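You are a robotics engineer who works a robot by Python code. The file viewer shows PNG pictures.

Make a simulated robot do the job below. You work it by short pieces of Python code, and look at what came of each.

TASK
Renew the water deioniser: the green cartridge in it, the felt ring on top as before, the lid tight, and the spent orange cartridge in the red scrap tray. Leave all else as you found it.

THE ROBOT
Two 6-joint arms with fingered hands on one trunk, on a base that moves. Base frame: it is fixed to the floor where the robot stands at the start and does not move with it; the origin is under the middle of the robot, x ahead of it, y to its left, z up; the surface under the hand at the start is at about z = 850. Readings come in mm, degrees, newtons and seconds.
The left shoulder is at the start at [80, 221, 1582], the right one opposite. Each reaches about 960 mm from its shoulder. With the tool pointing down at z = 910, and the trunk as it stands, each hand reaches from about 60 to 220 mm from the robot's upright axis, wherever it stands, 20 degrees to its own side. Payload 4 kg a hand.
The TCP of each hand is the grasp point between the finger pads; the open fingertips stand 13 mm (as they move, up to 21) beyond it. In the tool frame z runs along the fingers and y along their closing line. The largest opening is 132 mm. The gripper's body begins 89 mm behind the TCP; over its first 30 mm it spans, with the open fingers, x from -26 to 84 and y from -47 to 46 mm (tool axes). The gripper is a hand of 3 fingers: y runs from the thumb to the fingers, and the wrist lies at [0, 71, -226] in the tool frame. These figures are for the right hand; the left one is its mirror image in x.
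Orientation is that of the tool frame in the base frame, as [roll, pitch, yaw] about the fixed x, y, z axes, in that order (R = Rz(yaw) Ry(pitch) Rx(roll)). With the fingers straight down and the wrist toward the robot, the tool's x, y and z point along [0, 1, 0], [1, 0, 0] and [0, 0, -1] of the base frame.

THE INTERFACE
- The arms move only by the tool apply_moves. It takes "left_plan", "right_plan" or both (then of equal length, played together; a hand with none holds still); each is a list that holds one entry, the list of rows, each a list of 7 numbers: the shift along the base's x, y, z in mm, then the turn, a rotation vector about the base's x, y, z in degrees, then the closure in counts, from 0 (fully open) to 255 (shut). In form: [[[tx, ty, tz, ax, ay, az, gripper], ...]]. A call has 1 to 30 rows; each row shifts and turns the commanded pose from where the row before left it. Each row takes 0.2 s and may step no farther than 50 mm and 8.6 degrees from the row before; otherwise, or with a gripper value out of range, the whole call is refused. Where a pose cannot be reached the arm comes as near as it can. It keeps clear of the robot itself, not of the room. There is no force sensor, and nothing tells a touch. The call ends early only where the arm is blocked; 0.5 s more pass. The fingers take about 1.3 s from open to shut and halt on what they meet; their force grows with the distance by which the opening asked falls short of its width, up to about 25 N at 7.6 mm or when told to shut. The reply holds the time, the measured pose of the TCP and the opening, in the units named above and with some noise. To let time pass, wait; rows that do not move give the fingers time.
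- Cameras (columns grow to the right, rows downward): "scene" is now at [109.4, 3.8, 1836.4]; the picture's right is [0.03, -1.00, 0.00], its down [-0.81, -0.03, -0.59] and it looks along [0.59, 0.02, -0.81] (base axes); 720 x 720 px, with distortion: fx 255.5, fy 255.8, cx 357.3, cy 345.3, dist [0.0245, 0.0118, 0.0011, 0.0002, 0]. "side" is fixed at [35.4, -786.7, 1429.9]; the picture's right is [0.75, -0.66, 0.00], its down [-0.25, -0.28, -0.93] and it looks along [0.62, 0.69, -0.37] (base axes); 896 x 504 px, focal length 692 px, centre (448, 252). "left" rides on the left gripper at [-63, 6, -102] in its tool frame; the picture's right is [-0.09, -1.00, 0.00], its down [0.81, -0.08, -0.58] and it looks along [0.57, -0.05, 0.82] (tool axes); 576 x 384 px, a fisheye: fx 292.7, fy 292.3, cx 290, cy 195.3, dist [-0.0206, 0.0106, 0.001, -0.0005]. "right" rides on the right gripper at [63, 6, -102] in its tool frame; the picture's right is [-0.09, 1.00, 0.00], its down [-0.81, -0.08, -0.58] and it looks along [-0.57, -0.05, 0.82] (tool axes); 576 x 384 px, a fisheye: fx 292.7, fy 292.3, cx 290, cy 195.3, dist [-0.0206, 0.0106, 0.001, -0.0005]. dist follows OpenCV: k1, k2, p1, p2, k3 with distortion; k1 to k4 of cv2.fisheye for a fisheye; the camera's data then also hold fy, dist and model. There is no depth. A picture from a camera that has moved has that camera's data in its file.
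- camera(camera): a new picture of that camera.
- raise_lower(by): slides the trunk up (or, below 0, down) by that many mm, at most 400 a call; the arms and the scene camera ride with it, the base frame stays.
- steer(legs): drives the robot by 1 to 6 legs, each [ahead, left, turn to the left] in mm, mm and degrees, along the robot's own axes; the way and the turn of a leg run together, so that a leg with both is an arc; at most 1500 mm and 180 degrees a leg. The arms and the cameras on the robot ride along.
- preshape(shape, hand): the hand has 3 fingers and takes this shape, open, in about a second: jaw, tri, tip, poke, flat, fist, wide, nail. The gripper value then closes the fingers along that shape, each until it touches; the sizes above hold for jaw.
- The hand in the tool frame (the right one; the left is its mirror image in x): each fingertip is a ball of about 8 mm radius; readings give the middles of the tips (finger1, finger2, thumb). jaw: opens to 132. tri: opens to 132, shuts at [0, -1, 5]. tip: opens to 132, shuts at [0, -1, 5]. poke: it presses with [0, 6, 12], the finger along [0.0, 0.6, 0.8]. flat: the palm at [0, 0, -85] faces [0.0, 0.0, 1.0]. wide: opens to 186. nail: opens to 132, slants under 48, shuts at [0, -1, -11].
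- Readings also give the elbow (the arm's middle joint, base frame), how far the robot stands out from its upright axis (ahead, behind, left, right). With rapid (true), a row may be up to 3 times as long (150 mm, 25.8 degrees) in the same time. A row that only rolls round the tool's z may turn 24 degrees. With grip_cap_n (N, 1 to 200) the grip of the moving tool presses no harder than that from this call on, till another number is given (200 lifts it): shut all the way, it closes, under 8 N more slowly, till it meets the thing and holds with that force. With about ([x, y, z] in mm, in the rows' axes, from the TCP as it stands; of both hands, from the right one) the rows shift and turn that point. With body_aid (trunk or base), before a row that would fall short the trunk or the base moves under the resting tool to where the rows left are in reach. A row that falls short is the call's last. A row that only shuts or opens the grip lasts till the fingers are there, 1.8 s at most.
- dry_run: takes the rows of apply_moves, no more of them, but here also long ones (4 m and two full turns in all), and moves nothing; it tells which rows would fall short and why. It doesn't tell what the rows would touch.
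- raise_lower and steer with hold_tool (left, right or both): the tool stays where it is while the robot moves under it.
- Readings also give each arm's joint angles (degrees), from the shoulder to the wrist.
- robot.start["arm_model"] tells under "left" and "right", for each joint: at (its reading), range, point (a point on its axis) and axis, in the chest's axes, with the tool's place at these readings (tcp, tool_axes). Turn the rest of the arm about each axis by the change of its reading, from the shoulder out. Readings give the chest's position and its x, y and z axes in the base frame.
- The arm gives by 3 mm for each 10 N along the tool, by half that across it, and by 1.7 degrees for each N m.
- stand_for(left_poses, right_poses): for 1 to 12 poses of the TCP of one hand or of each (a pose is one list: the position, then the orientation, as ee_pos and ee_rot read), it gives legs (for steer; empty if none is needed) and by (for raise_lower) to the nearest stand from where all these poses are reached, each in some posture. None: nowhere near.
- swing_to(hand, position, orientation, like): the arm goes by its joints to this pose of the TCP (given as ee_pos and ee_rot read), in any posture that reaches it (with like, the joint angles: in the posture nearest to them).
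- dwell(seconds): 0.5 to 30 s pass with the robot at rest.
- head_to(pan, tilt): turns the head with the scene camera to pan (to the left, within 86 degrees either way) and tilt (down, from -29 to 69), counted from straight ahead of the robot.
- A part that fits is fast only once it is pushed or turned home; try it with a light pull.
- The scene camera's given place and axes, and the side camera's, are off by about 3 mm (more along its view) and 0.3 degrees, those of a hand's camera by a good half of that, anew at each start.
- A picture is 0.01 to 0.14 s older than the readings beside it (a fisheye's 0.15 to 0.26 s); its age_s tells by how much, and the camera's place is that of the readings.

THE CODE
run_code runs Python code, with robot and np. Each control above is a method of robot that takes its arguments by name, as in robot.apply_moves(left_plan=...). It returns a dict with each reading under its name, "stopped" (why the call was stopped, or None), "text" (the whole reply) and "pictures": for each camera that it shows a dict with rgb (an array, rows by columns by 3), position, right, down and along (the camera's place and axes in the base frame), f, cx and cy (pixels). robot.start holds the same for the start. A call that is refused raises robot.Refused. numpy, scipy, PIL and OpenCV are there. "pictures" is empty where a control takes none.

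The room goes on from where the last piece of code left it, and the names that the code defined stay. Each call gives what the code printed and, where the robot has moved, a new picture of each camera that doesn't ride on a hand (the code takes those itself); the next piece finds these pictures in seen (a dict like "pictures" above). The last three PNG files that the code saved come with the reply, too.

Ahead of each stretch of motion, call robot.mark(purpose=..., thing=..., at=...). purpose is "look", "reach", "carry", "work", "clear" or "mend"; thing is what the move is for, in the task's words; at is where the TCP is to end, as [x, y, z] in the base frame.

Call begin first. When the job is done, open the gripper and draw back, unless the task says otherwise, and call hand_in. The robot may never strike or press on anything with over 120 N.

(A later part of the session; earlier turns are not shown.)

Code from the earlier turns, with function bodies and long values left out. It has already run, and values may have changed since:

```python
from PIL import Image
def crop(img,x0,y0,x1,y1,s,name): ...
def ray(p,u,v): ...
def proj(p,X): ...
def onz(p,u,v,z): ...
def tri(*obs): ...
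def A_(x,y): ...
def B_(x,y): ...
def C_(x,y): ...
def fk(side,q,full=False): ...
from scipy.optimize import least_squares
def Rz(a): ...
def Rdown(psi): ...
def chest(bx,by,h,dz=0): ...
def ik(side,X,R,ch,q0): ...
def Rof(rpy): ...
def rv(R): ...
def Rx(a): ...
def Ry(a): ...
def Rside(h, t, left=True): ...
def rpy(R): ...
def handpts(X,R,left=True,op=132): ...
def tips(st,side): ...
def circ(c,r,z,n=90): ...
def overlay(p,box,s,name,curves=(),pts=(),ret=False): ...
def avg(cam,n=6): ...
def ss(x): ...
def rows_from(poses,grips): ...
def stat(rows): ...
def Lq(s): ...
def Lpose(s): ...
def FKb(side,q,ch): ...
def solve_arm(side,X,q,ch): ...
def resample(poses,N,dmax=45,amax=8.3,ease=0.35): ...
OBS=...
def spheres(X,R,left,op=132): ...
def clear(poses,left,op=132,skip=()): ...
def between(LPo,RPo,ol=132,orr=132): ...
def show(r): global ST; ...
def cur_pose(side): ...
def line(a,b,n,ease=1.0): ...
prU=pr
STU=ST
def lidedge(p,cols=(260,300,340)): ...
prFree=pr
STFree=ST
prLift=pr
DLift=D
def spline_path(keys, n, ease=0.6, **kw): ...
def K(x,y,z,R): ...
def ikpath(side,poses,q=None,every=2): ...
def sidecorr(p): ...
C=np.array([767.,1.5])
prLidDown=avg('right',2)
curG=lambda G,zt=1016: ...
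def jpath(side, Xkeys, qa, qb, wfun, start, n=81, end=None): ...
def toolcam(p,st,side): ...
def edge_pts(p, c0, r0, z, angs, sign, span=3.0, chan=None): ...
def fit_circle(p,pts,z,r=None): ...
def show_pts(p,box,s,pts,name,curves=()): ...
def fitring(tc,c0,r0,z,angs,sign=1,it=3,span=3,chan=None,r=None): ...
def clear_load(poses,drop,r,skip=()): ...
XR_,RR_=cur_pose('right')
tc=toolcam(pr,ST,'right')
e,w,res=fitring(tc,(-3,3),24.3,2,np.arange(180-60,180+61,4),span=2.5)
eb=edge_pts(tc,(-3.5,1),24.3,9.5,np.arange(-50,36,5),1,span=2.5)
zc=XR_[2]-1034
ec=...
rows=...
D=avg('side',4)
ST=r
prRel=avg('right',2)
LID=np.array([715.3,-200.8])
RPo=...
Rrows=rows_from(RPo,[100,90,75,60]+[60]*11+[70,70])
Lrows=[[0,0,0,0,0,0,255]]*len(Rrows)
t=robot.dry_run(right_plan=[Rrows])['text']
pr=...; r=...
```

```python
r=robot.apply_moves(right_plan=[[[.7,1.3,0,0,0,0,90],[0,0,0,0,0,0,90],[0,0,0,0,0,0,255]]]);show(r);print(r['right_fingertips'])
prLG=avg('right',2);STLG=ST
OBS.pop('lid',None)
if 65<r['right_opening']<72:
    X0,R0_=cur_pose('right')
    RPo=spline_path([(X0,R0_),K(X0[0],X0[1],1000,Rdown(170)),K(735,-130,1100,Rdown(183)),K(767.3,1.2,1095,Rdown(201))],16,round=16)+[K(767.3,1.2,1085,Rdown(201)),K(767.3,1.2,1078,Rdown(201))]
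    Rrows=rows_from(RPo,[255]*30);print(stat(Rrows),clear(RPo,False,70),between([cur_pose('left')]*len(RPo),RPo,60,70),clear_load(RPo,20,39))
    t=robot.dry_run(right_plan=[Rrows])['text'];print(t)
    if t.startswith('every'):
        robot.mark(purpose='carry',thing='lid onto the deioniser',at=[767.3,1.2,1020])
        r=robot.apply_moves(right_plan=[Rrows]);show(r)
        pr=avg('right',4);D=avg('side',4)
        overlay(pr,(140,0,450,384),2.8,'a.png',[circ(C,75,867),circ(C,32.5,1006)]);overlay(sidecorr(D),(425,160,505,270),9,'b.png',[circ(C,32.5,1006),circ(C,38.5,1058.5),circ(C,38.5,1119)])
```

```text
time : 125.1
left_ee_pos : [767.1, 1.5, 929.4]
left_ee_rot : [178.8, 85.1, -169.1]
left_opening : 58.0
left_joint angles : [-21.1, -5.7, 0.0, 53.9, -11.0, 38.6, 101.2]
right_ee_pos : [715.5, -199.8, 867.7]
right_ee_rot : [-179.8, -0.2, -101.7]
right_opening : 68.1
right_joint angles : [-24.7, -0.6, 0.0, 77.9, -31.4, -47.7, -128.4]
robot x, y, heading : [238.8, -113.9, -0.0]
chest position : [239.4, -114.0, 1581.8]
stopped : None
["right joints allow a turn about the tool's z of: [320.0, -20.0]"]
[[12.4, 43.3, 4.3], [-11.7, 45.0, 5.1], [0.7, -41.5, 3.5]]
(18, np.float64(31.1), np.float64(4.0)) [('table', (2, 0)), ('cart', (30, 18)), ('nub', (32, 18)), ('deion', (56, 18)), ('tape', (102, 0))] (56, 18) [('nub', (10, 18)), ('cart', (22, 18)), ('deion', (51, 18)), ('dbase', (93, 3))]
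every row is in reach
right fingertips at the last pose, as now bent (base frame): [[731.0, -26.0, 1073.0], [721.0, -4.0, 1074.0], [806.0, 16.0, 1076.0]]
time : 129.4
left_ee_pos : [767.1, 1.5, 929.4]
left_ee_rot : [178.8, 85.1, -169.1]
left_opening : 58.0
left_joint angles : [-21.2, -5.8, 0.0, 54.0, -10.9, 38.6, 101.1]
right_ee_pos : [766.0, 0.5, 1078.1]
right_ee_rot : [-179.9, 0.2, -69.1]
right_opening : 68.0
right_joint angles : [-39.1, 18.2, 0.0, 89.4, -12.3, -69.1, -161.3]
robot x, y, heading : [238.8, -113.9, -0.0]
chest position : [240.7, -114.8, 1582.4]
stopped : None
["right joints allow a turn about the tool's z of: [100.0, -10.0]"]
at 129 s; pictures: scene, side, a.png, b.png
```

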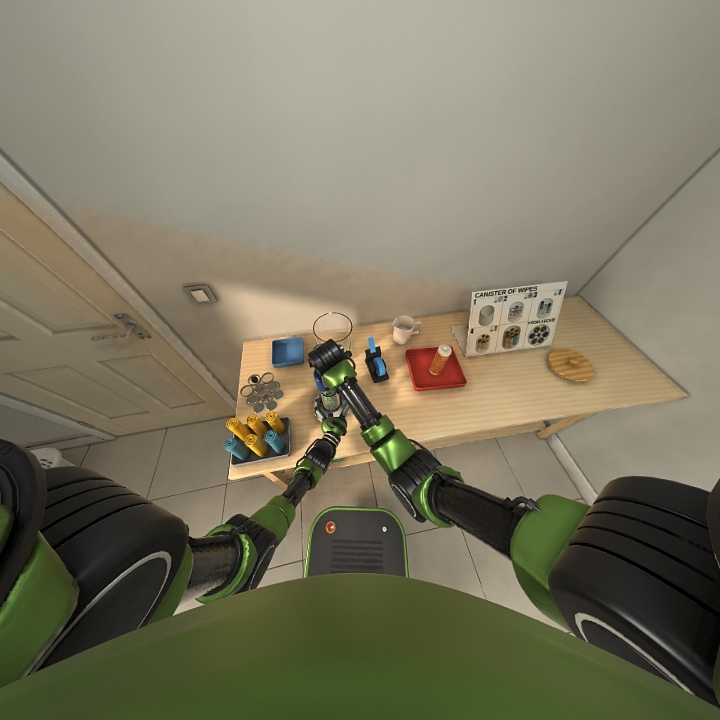

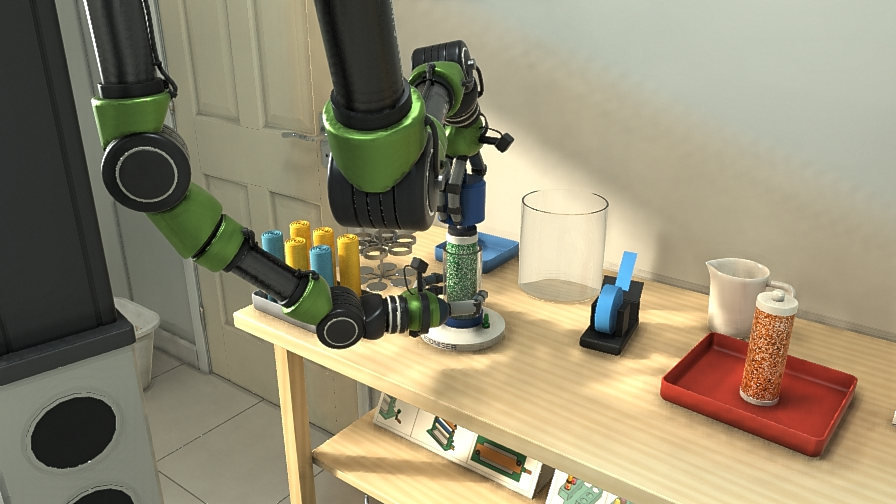

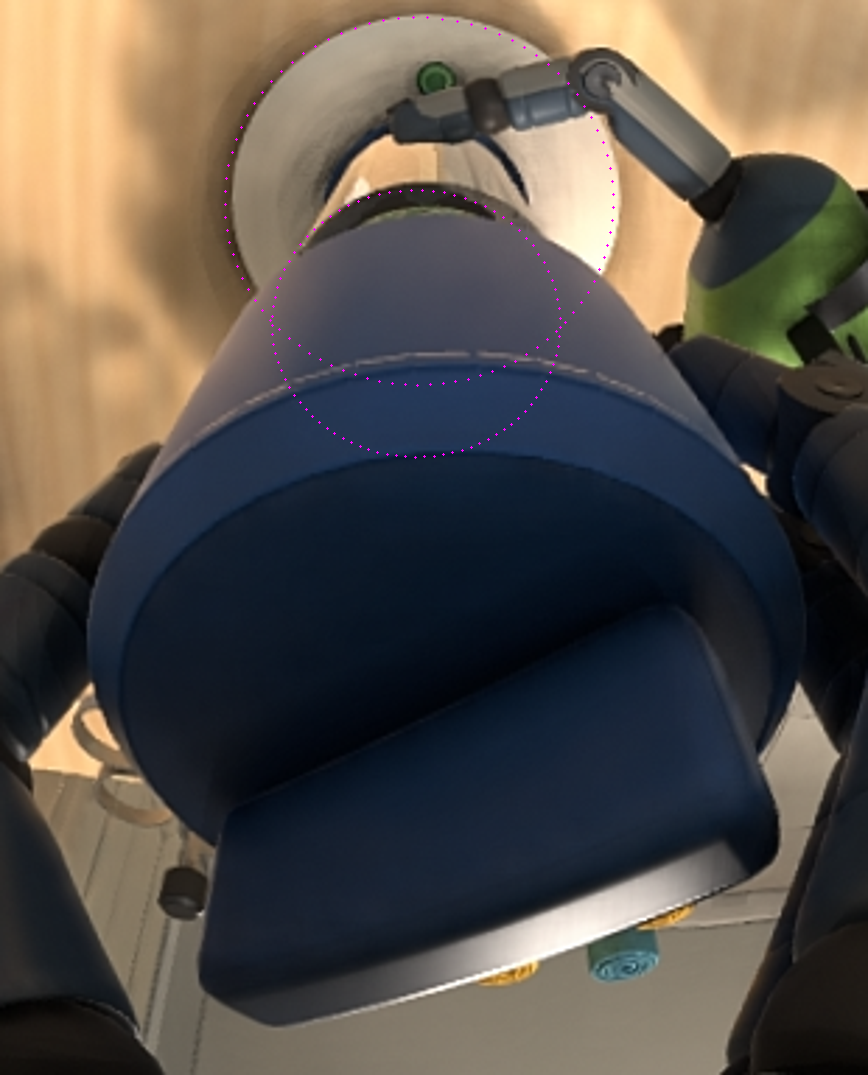

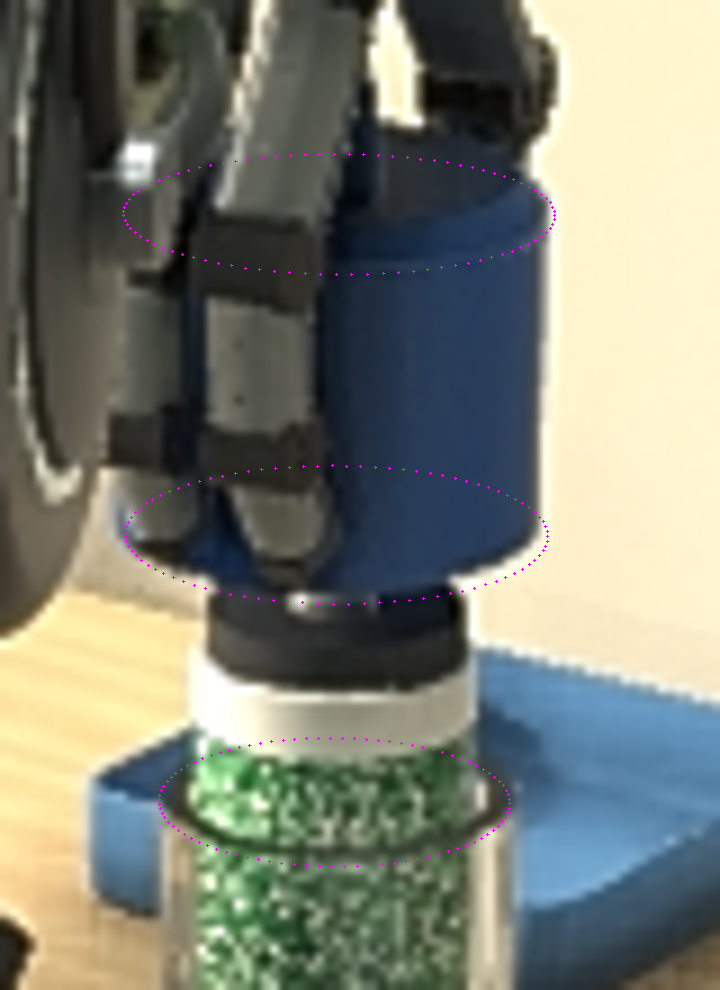

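```python
prLH=pr;STLH=ST
def lidfit(p,st,zb=19.,verbose=True):
    tc=toolcam(p,st,'right');bl=lambda g:np.clip(g[...,2]-g[...,0],-25,25)
    eb=edge_pts(tc,(-1,2.5),38.5,zb,np.arange(-42,43,4),-1,span=3,chan=bl)
    et=edge_pts(tc,(-1,2.5),38.5,zb-60,np.r_[np.arange(72,112,4),np.arange(-100,-62,4)],-1,span=3,chan=bl)
    return tc,eb,et
tc,eb,et=lidfit(pr,ST)
print('lid mouth',[(z,fit_circle(tc,eb,z,38.5)[0][:2]) for z in (17,18,19,20)])
print('lid top',[(z,fit_circle(tc,et,z)) for z in (-43,-41,-39)])
zr=ST['right_ee_pos'][2]-1006
er=edge_pts(tc,(0,1),32.5,zr,np.arange(-50,51,4),1,span=3)
print('rim',zr,fit_circle(tc,er,zr,32.5))
eB=edge_pts(tc,(0,1),75,ST['right_ee_pos'][2]-867,np.r_[np.arange(-100,30,5),np.arange(60,100,5)],-1,span=4)
print('base',fit_circle(tc,eB,ST['right_ee_pos'][2]-867))
show_pts(tc,(150,0,440,300),3.5,np.r_[eb,et,er,eB],'a.png')
for nm,p_,s_,zb in (('free',prFree,STFree,18),('lift',prLift,STFree,18),('onthread',prU,STU,25.5),('table',prLG,STLG,18)):
    if nm=='lift': continue
    t_,b_,tt_=lidfit(p_,s_,zb);print(nm,'mouth',fit_circle(t_,b_,zb,38.5)[0][:2],'top',fit_circle(t_,tt_,zb-60) if len(tt_)>4 else None)
    zz=s_['right_ee_pos'][2]-867
    if nm!='table':
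        e_=edge_pts(t_,(0,1),75,zz,np.r_[np.arange(-100,30,5),np.arange(60,100,5)],-1,span=4);print('   base',fit_circle(t_,e_,zz))
```

```text
lid mouth [(17, array([-0.85,  2.96])), (18, array([-1.05,  2.95])), (19, array([-1.25,  2.93])), (20, array([-1.44,  2.91]))]
lid top [(-43, (array([-0.2 ,  3.13, 38.3 ]), 0.11)), (-41, (array([-2.32,  3.03, 39.6 ]), 0.11)), (-39, (array([-4.44,  2.94, 40.9 ]), 0.11))]
rim 72.09999999999991 (array([59.16,  1.11, 24.  ]), 5.92)
base (array([ 1.21,  1.9 , 74.76]), 0.16)
free mouth [70.3   2.27] top (array([-2.84,  2.83, 39.52]), 0.26)
   base (array([ 0.48,  1.93, 74.62]), 0.2)
onthread mouth [70.89  0.84] top (array([ 0.2 ,  1.96, 39.62]), 0.35)
   base (array([ 0.39,  1.61, 74.96]), 0.18)
table mouth [70.84  1.31] top (array([-0.13,  4.13, 39.4 ]), 0.26)
at 129 s; pictures: a.png
```

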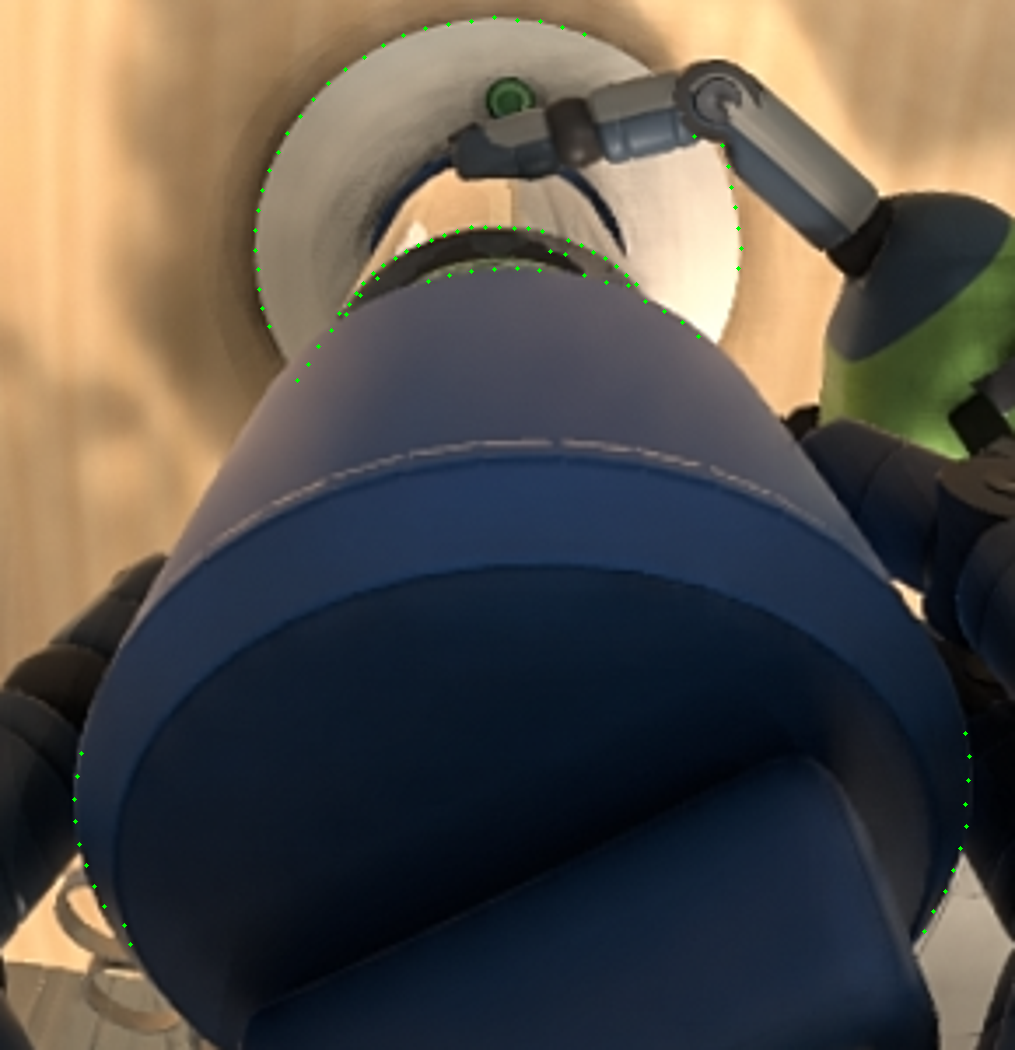

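```python
def fit_circle(p,pts,z,r=None,init=None):
    XY=np.array([onz(p,u,v,z)[:2] for u,v,*_ in pts])
    f=lambda w:np.hypot(XY[:,0]-w[0],XY[:,1]-w[1])-(w[2] if r is None else r)
    i0=XY.mean(0) if init is None else init
    s=least_squares(f,[*i0,24],loss='soft_l1',f_scale=.2);return s.x.round(2),float(np.median(np.abs(s.fun)).round(2))
print('rim',fit_circle(tc,er,zr,32.5,(0,0)))
rows=[[.8,-.6,-4,0,0,0,255],[.9,-.7,-8,0,0,0,255]]+[[0,0,-dz,0,0,0,255] for dz in (10,10,8,6,5,4,3,2,1.5)]
print(sum(x[2] for x in rows))
z0=ST['right_ee_pos'][2]
r=robot.apply_moves(right_plan=[rows]);show(r);print('sank',z0-r['right_ee_pos'][2])
pl=avg('left',3);pr=avg('right',3);D=avg('side',4)
print(lidedge(pl,(260,300,340,380,400)))
overlay(pl,(0,0,576,384),2,'a.png',[]);overlay(pr,(0,0,576,384),2,'b.png',[])
```

```text
rim (array([ 1.32,  1.59, 24.  ]), 0.1)
-61.5
time : 131.8
left_ee_pos : [766.9, 1.5, 929.4]
left_ee_rot : [178.2, 85.0, -169.9]
left_opening : 57.6
left_joint angles : [-21.1, -5.8, 0.0, 54.0, -11.3, 38.6, 101.4]
right_ee_pos : [769.2, 0.4, 1017.2]
right_ee_rot : [180.0, 0.2, -69.1]
right_opening : 67.7
right_joint angles : [-38.9, 17.4, 0.0, 80.4, -13.1, -59.8, -159.3]
robot x, y, heading : [238.8, -114.0, -0.0]
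chest position : [240.6, -115.1, 1582.5]
stopped : None
["right joints allow a turn about the tool's z of: [330.0, -10.0]"]
sank 60.899999999999864
[0, 0, 0, 8, 12]
at 132 s; pictures: scene, side, a.png, b.png
```

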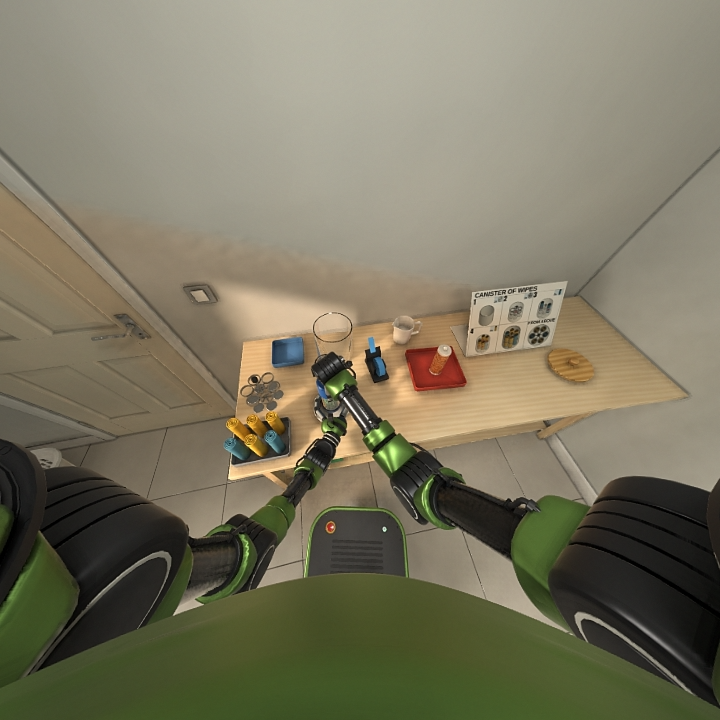

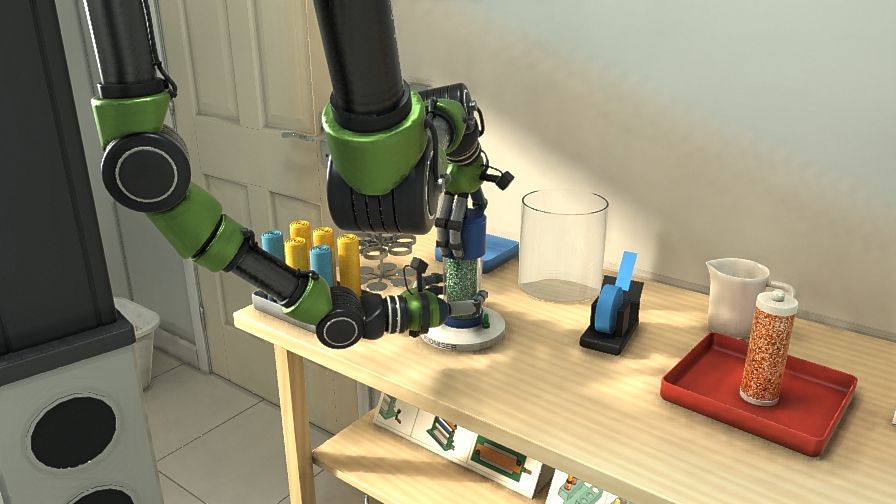

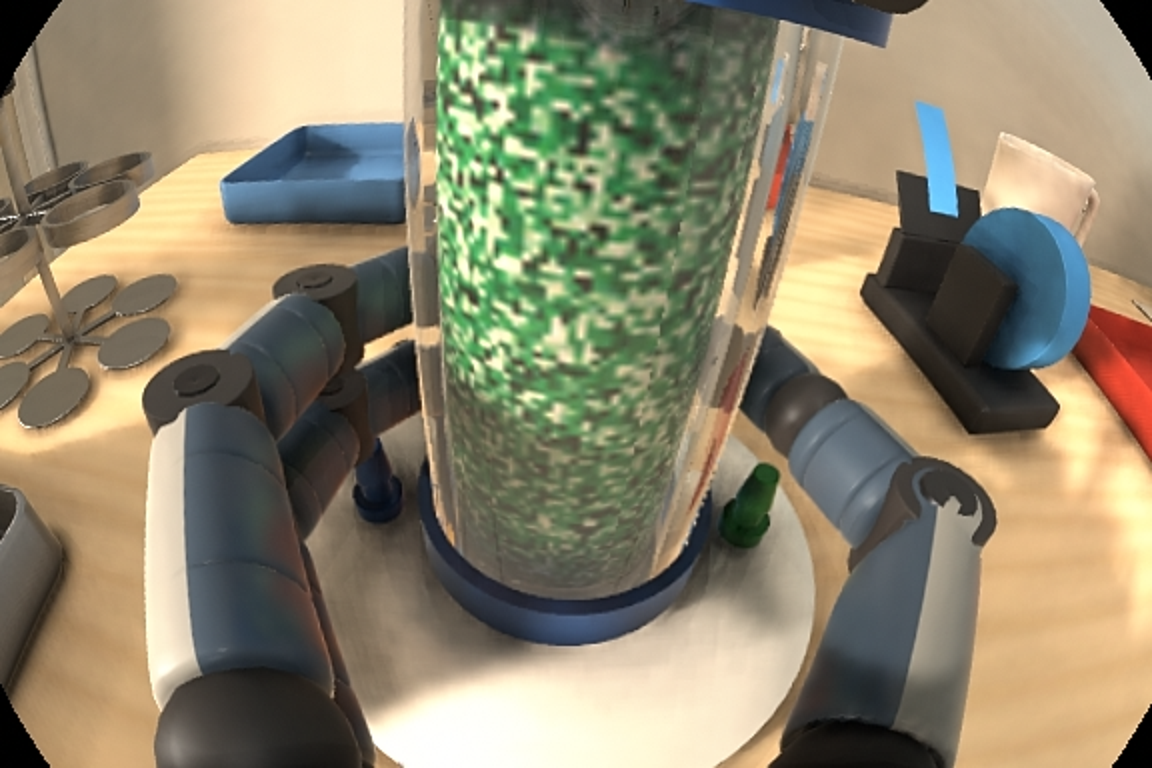

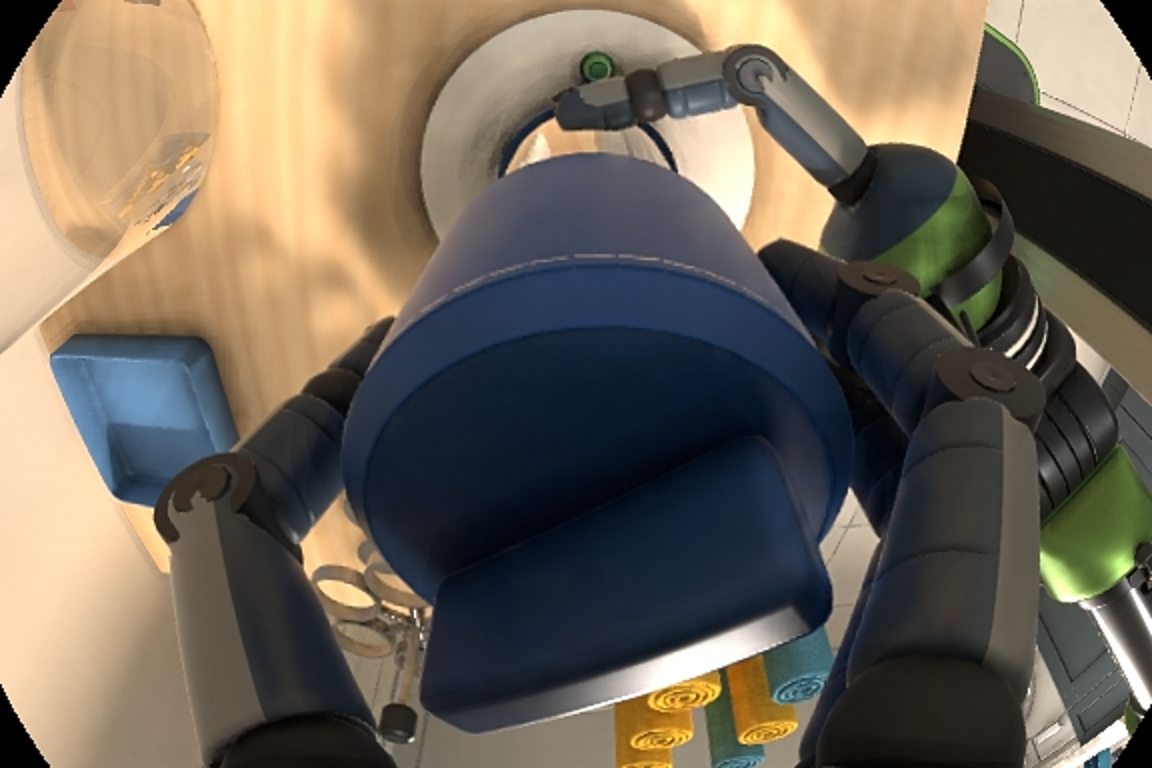

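```python
o=np.array([1.5,-1.1,0.])
def orbit(angs,dz,o):
    rows=[]
    for a,z in zip(angs,dz):
        o2=Rz(a)@o;d=o2-o;o=o2;rows.append([float(d[0]),float(d[1]),float(z),0,0,float(a),255])
    return rows,o
angs=-np.array([3,5,7]+[8.5]*12+[5])
rows,o2=orbit(angs,angs*3/360-np.r_[.4,.4,.4,np.zeros(13)],o)
t=robot.dry_run(right_plan=[rows])['text'];print(angs.sum(),t)
if t.startswith('every'):
    robot.mark(purpose='work',thing='lid (screw on)',at=[767.3,1.5,1015])
    r=robot.apply_moves(right_plan=[rows]);show(r);o=o2
    pl=avg('left',3);pr=avg('right',3)
    print(lidedge(pl,(260,300,340,380,400)))
    overlay(pl,(0,0,576,384),2,'a.png',[]);overlay(pr,(0,0,576,384),2,'b.png',[])
```

```text
-122.0 every row is in reach
right fingertips at the last pose, as now bent (base frame): [[762.0, 44.0, 1009.0], [786.0, 42.0, 1010.0], [757.0, -42.0, 1012.0]]
time : 135.4
left_ee_pos : [766.8, 1.6, 929.5]
left_ee_rot : [179.3, 85.0, -168.7]
left_opening : 57.6
left_joint angles : [-21.0, -5.7, 0.0, 53.8, -11.4, 38.7, 101.5]
right_ee_pos : [764.3, 0.7, 1017.4]
right_ee_rot : [-179.9, 0.0, 169.1]
right_opening : 67.7
right_joint angles : [-41.5, 42.0, 0.0, 39.9, -25.5, -113.3, -41.2]
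robot x, y, heading : [238.8, -113.9, -0.0]
chest position : [239.3, -113.7, 1583.6]
stopped : None
["right joints allow a turn about the tool's z of: [210.0, -130.0]"]
[0, 2, 7, 14, 18]
at 135 s; pictures: scene, side, a.png, b.png
```

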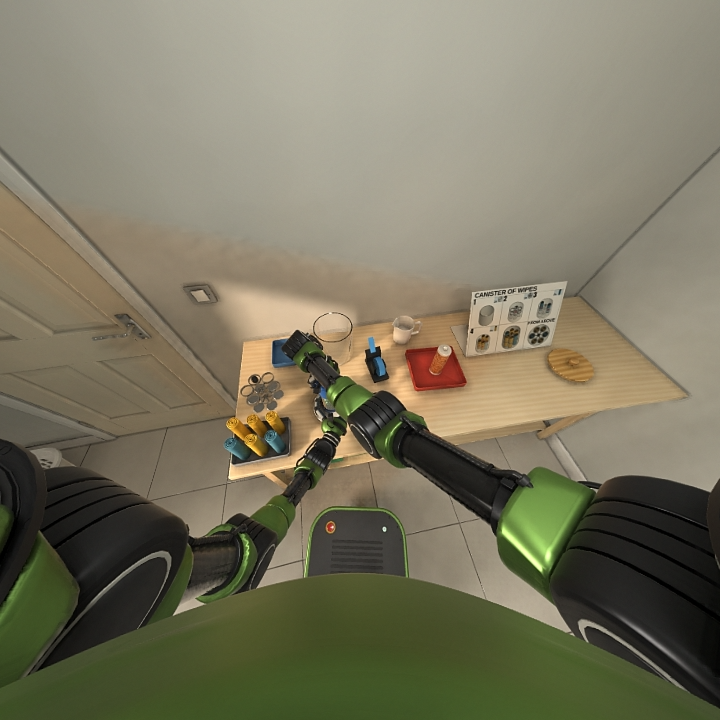

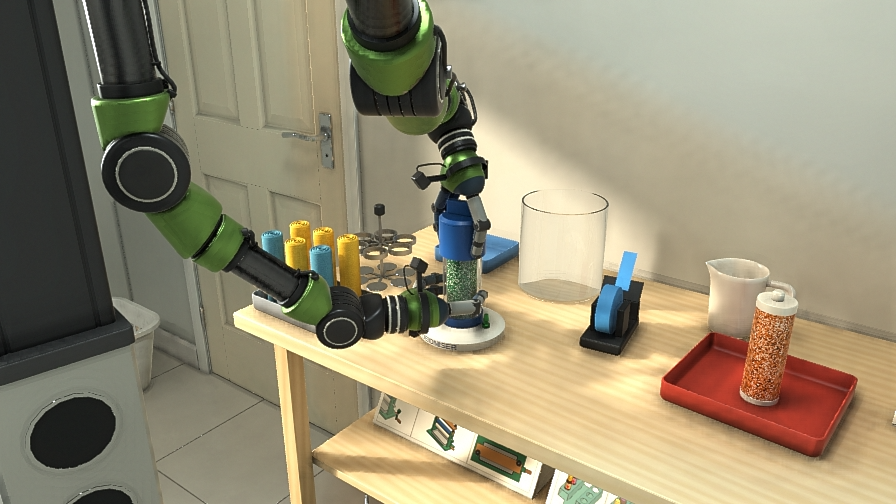

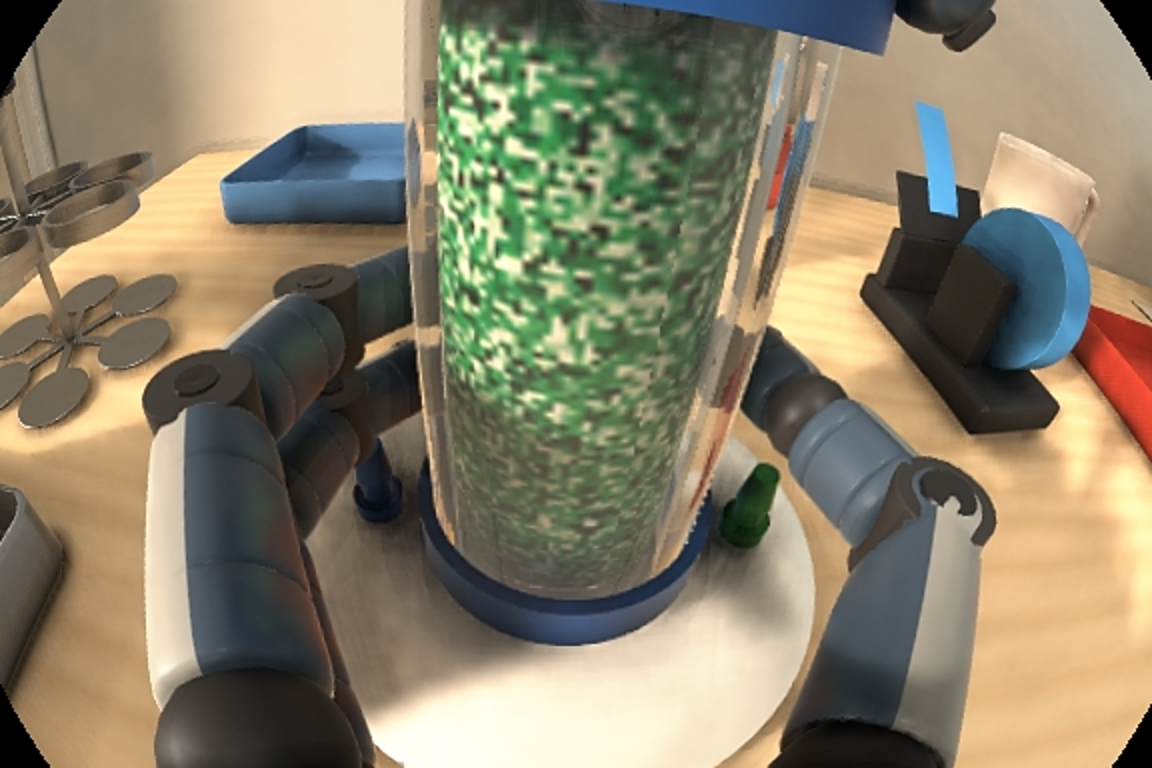

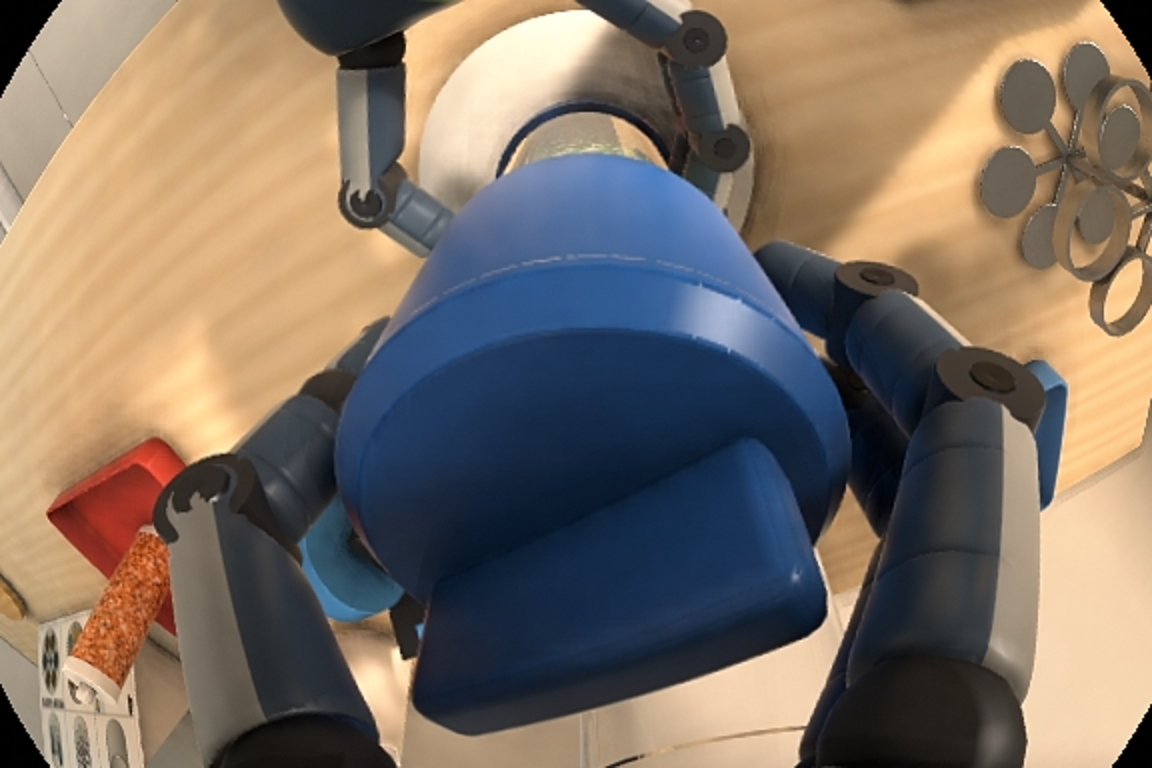

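```python
angs=-np.array([4,7]+[8.55]*22+[7.9])
rows,o2=orbit(angs,angs*(3/360-1.2/207),o)
t=robot.dry_run(right_plan=[rows])['text'];print(angs.sum(),t)
def edge():
    p=avg('left',2);return lidedge(p,(260,300,340,380,400)),p
if t.startswith('every'):
    r=robot.apply_moves(right_plan=[rows]);show(r);o=o2
    e_,pl=edge();print(e_)
    back=[7,13]+[18]*16+[11,6]
    rows=[[0,0,0,0,0,0,72],[float(-o[0]),float(-o[1]),2.6,0,0,4,72]]+[[0,0,0,0,0,a,72] for a in back]+[[0,0,0,0,0,0,255]]
    t=robot.dry_run(right_plan=[rows])['text'];print(t)
    if t.startswith('every') and e_[2]>=12:
        robot.mark(purpose='work',thing='lid (grip anew and screw on further)',at=[767.3,1.5,1016])
        r=robot.apply_moves(right_plan=[rows]);show(r)
        e_,pl=edge();print(e_);pr=avg('right',2)
        overlay(pl,(0,0,576,384),2,'a.png',[]);overlay(pr,(0,0,576,384),2,'b.png',[])
```

```text
-207.00000000000003 every row is in reach
right fingertips at the last pose, as now bent (base frame): [[753.0, -40.0, 1009.0], [733.0, -27.0, 1010.0], [796.0, 34.0, 1011.0]]
time : 141.0
left_ee_pos : [766.9, 1.4, 929.4]
left_ee_rot : [178.2, 85.0, -169.9]
left_opening : 57.9
left_joint angles : [-21.0, -5.8, 0.0, 54.0, -11.4, 38.6, 101.5]
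right_ee_pos : [769.5, 0.7, 1015.5]
right_ee_rot : [-179.9, 0.2, -38.1]
right_opening : 67.7
right_joint angles : [-34.5, 17.6, 0.0, 79.7, 13.2, -59.1, 159.8]
robot x, y, heading : [238.8, -114.0, -0.0]
chest position : [240.1, -114.7, 1581.3]
stopped : None
["right joints allow a turn about the tool's z of: [10.0, -330.0]"]
[7, 10, 16, 22, 25]
every row is in reach
right fingertips at the last pose, as now bent (base frame): [[732.0, -26.0, 1012.0], [722.0, -4.0, 1012.0], [807.0, 16.0, 1013.0]]
time : 148.3
left_ee_pos : [766.9, 1.6, 929.4]
left_ee_rot : [178.2, 85.0, -169.9]
left_opening : 57.9
left_joint angles : [-21.1, -5.9, 0.0, 54.1, -11.3, 38.6, 101.4]
right_ee_pos : [767.6, 1.4, 1017.6]
right_ee_rot : [179.8, 0.3, -69.1]
right_opening : 68.4
right_joint angles : [-39.0, 17.4, 0.0, 80.3, -13.1, -59.8, -159.0]
robot x, y, heading : [238.8, -113.9, -0.0]
chest position : [240.2, -112.7, 1581.3]
stopped : None
["right joints allow a turn about the tool's z of: [330.0, -10.0]"]
[7, 10, 15, 22, 25]
at 148 s; pictures: scene, side, a.png, b.png
```

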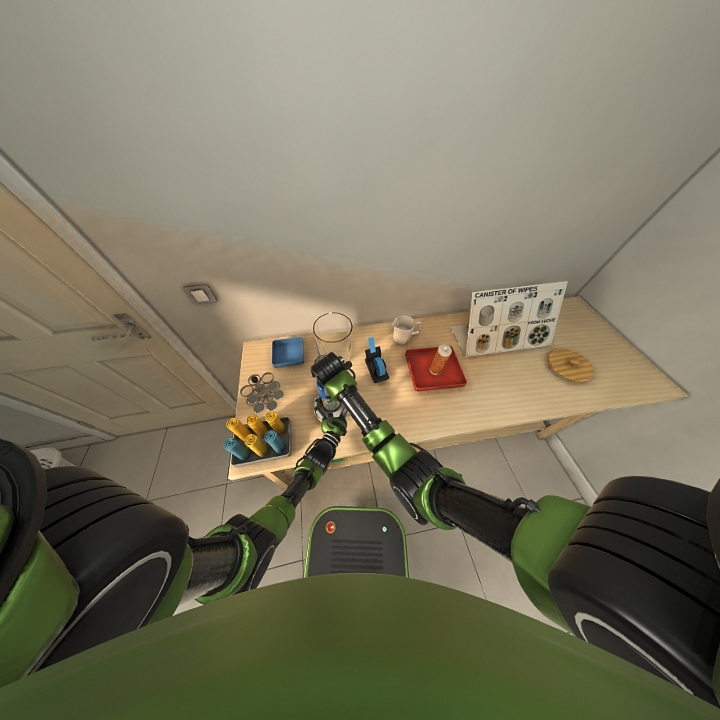

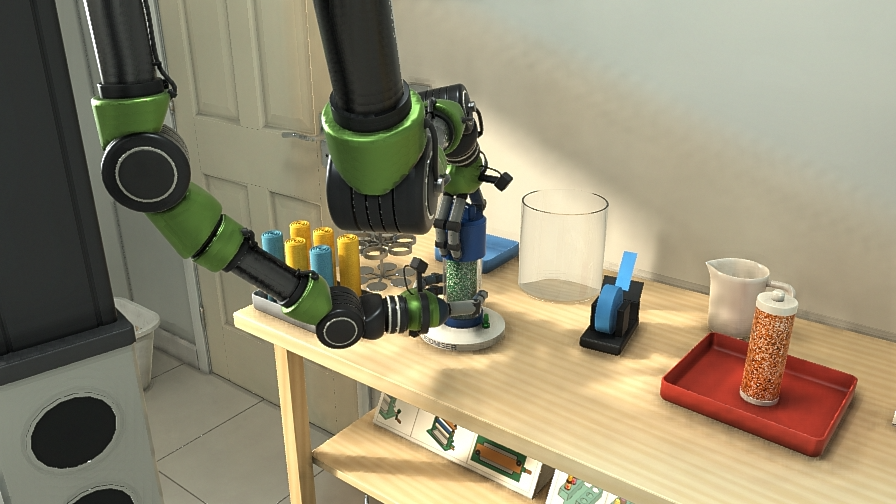

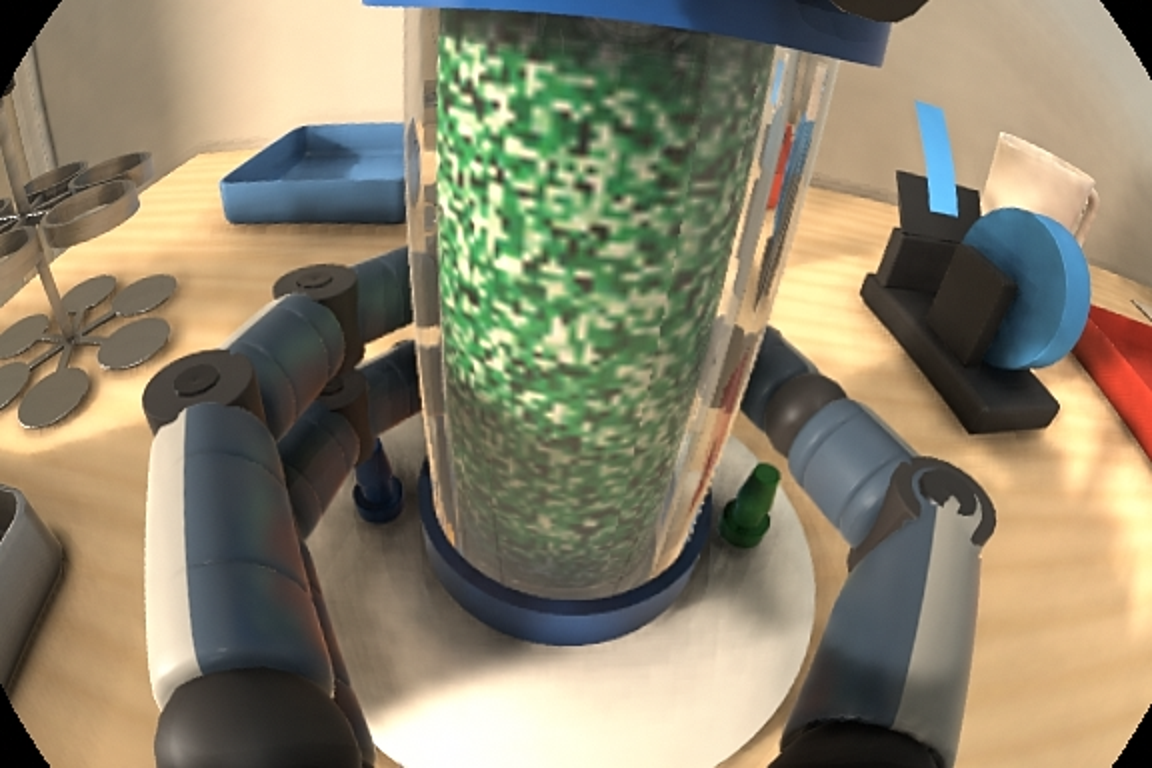

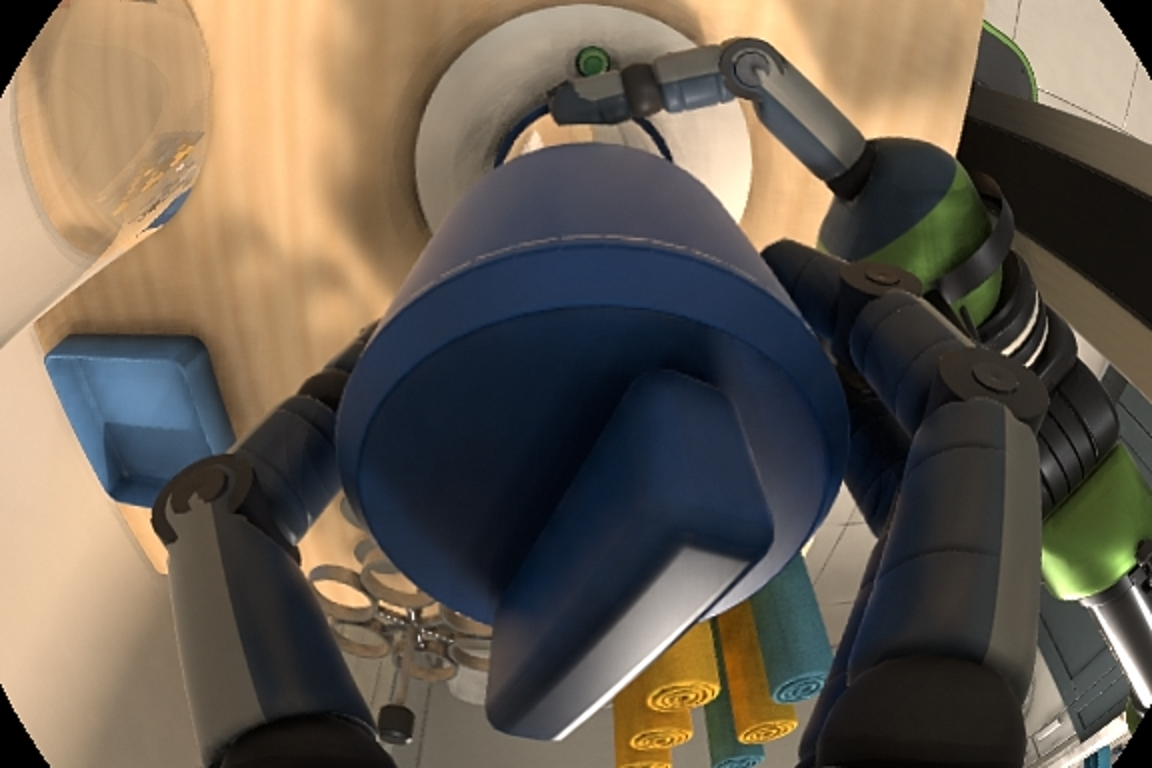

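```python
def stroke():
    rows=[[0,0,-.6,0,0,-4,255],[0,0,-.8,0,0,-8.5,255]]+[[0,0,0,0,0,-13.8,255]]*22+[[0,0,-.7,0,0,-8.5,255],[0,0,-.6,0,0,-4.4,255]]
    return rows
def regrip():
    back=[7,13]+[18]*16+[11,6]
    return [[0,0,0,0,0,0,72],[0,0,2.7,0,0,4,72]]+[[0,0,0,0,0,a,72] for a in back]+[[0,0,0,0,0,0,255]]
print(sum(x[5] for x in stroke()),sum(x[5] for x in regrip()))
last=e_[2]
for k in range(2):
    rows=stroke();t=robot.dry_run(right_plan=[rows])['text']
    if not t.startswith('every'): print(t);break
    robot.mark(purpose='work',thing='lid (screw on)',at=[767.3,1.5,1015])
    r=robot.apply_moves(right_plan=[rows]);ST=r
    e_,pl=edge();print(k,'stroke',r['stopped'],r['right_ee_pos'],r['right_ee_rot'],r['left_ee_pos'],e_)
    if r['stopped'] or not 10<=e_[2]-last<=17: break
    last=e_[2]
    robot.mark(purpose='work',thing='lid (grip anew)',at=[767.3,1.5,1017.5])
    r=robot.apply_moves(right_plan=[regrip()]);ST=r
    print(k,'regrip',r['stopped'],r['right_ee_pos'],r['right_ee_rot'],r['right_opening'])
    if r['stopped']: break
show(r);e_,pl=edge();print(e_);pr=avg('right',2)
overlay(pl,(0,0,576,384),2,'a.png',[]);overlay(pr,(0,0,576,384),2,'b.png',[])
```

```text
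-329.0 329
0 stroke None [767.2, 1.3, 1015.3] [180.0, 0.2, -38.1] [766.9, 1.6, 929.4] [20, 24, 29, 35, 38]
0 regrip None [768.5, 0.5, 1014.7] [-179.9, -0.1, -69.4] 68.5
1 stroke None [766.4, 0.7, 1013.0] [-179.9, 0.5, -38.2] [767.0, 1.8, 929.4] [34, 38, 43, 48, 50]
1 regrip None [768.5, 1.6, 1015.9] [179.7, 0.0, -69.2] 68.1
time : 174.6
left_ee_pos : [767.0, 1.8, 929.4]
left_ee_rot : [179.3, 85.0, -168.7]
left_opening : 57.4
left_joint angles : [-21.0, -5.9, 0.0, 54.2, -11.4, 38.6, 101.6]
right_ee_pos : [768.5, 1.6, 1015.9]
right_ee_rot : [179.7, 0.0, -69.2]
right_opening : 68.1
right_joint angles : [-39.2, 17.6, 0.0, 80.0, -13.4, -60.0, -158.9]
robot x, y, heading : [238.8, -113.9, -0.0]
chest position : [241.2, -112.9, 1582.0]
stopped : None
["right joints allow a turn about the tool's z of: [330.0, -10.0]"]
[34, 38, 43, 48, 50]
at 175 s; pictures: scene, side, a.png, b.png
```

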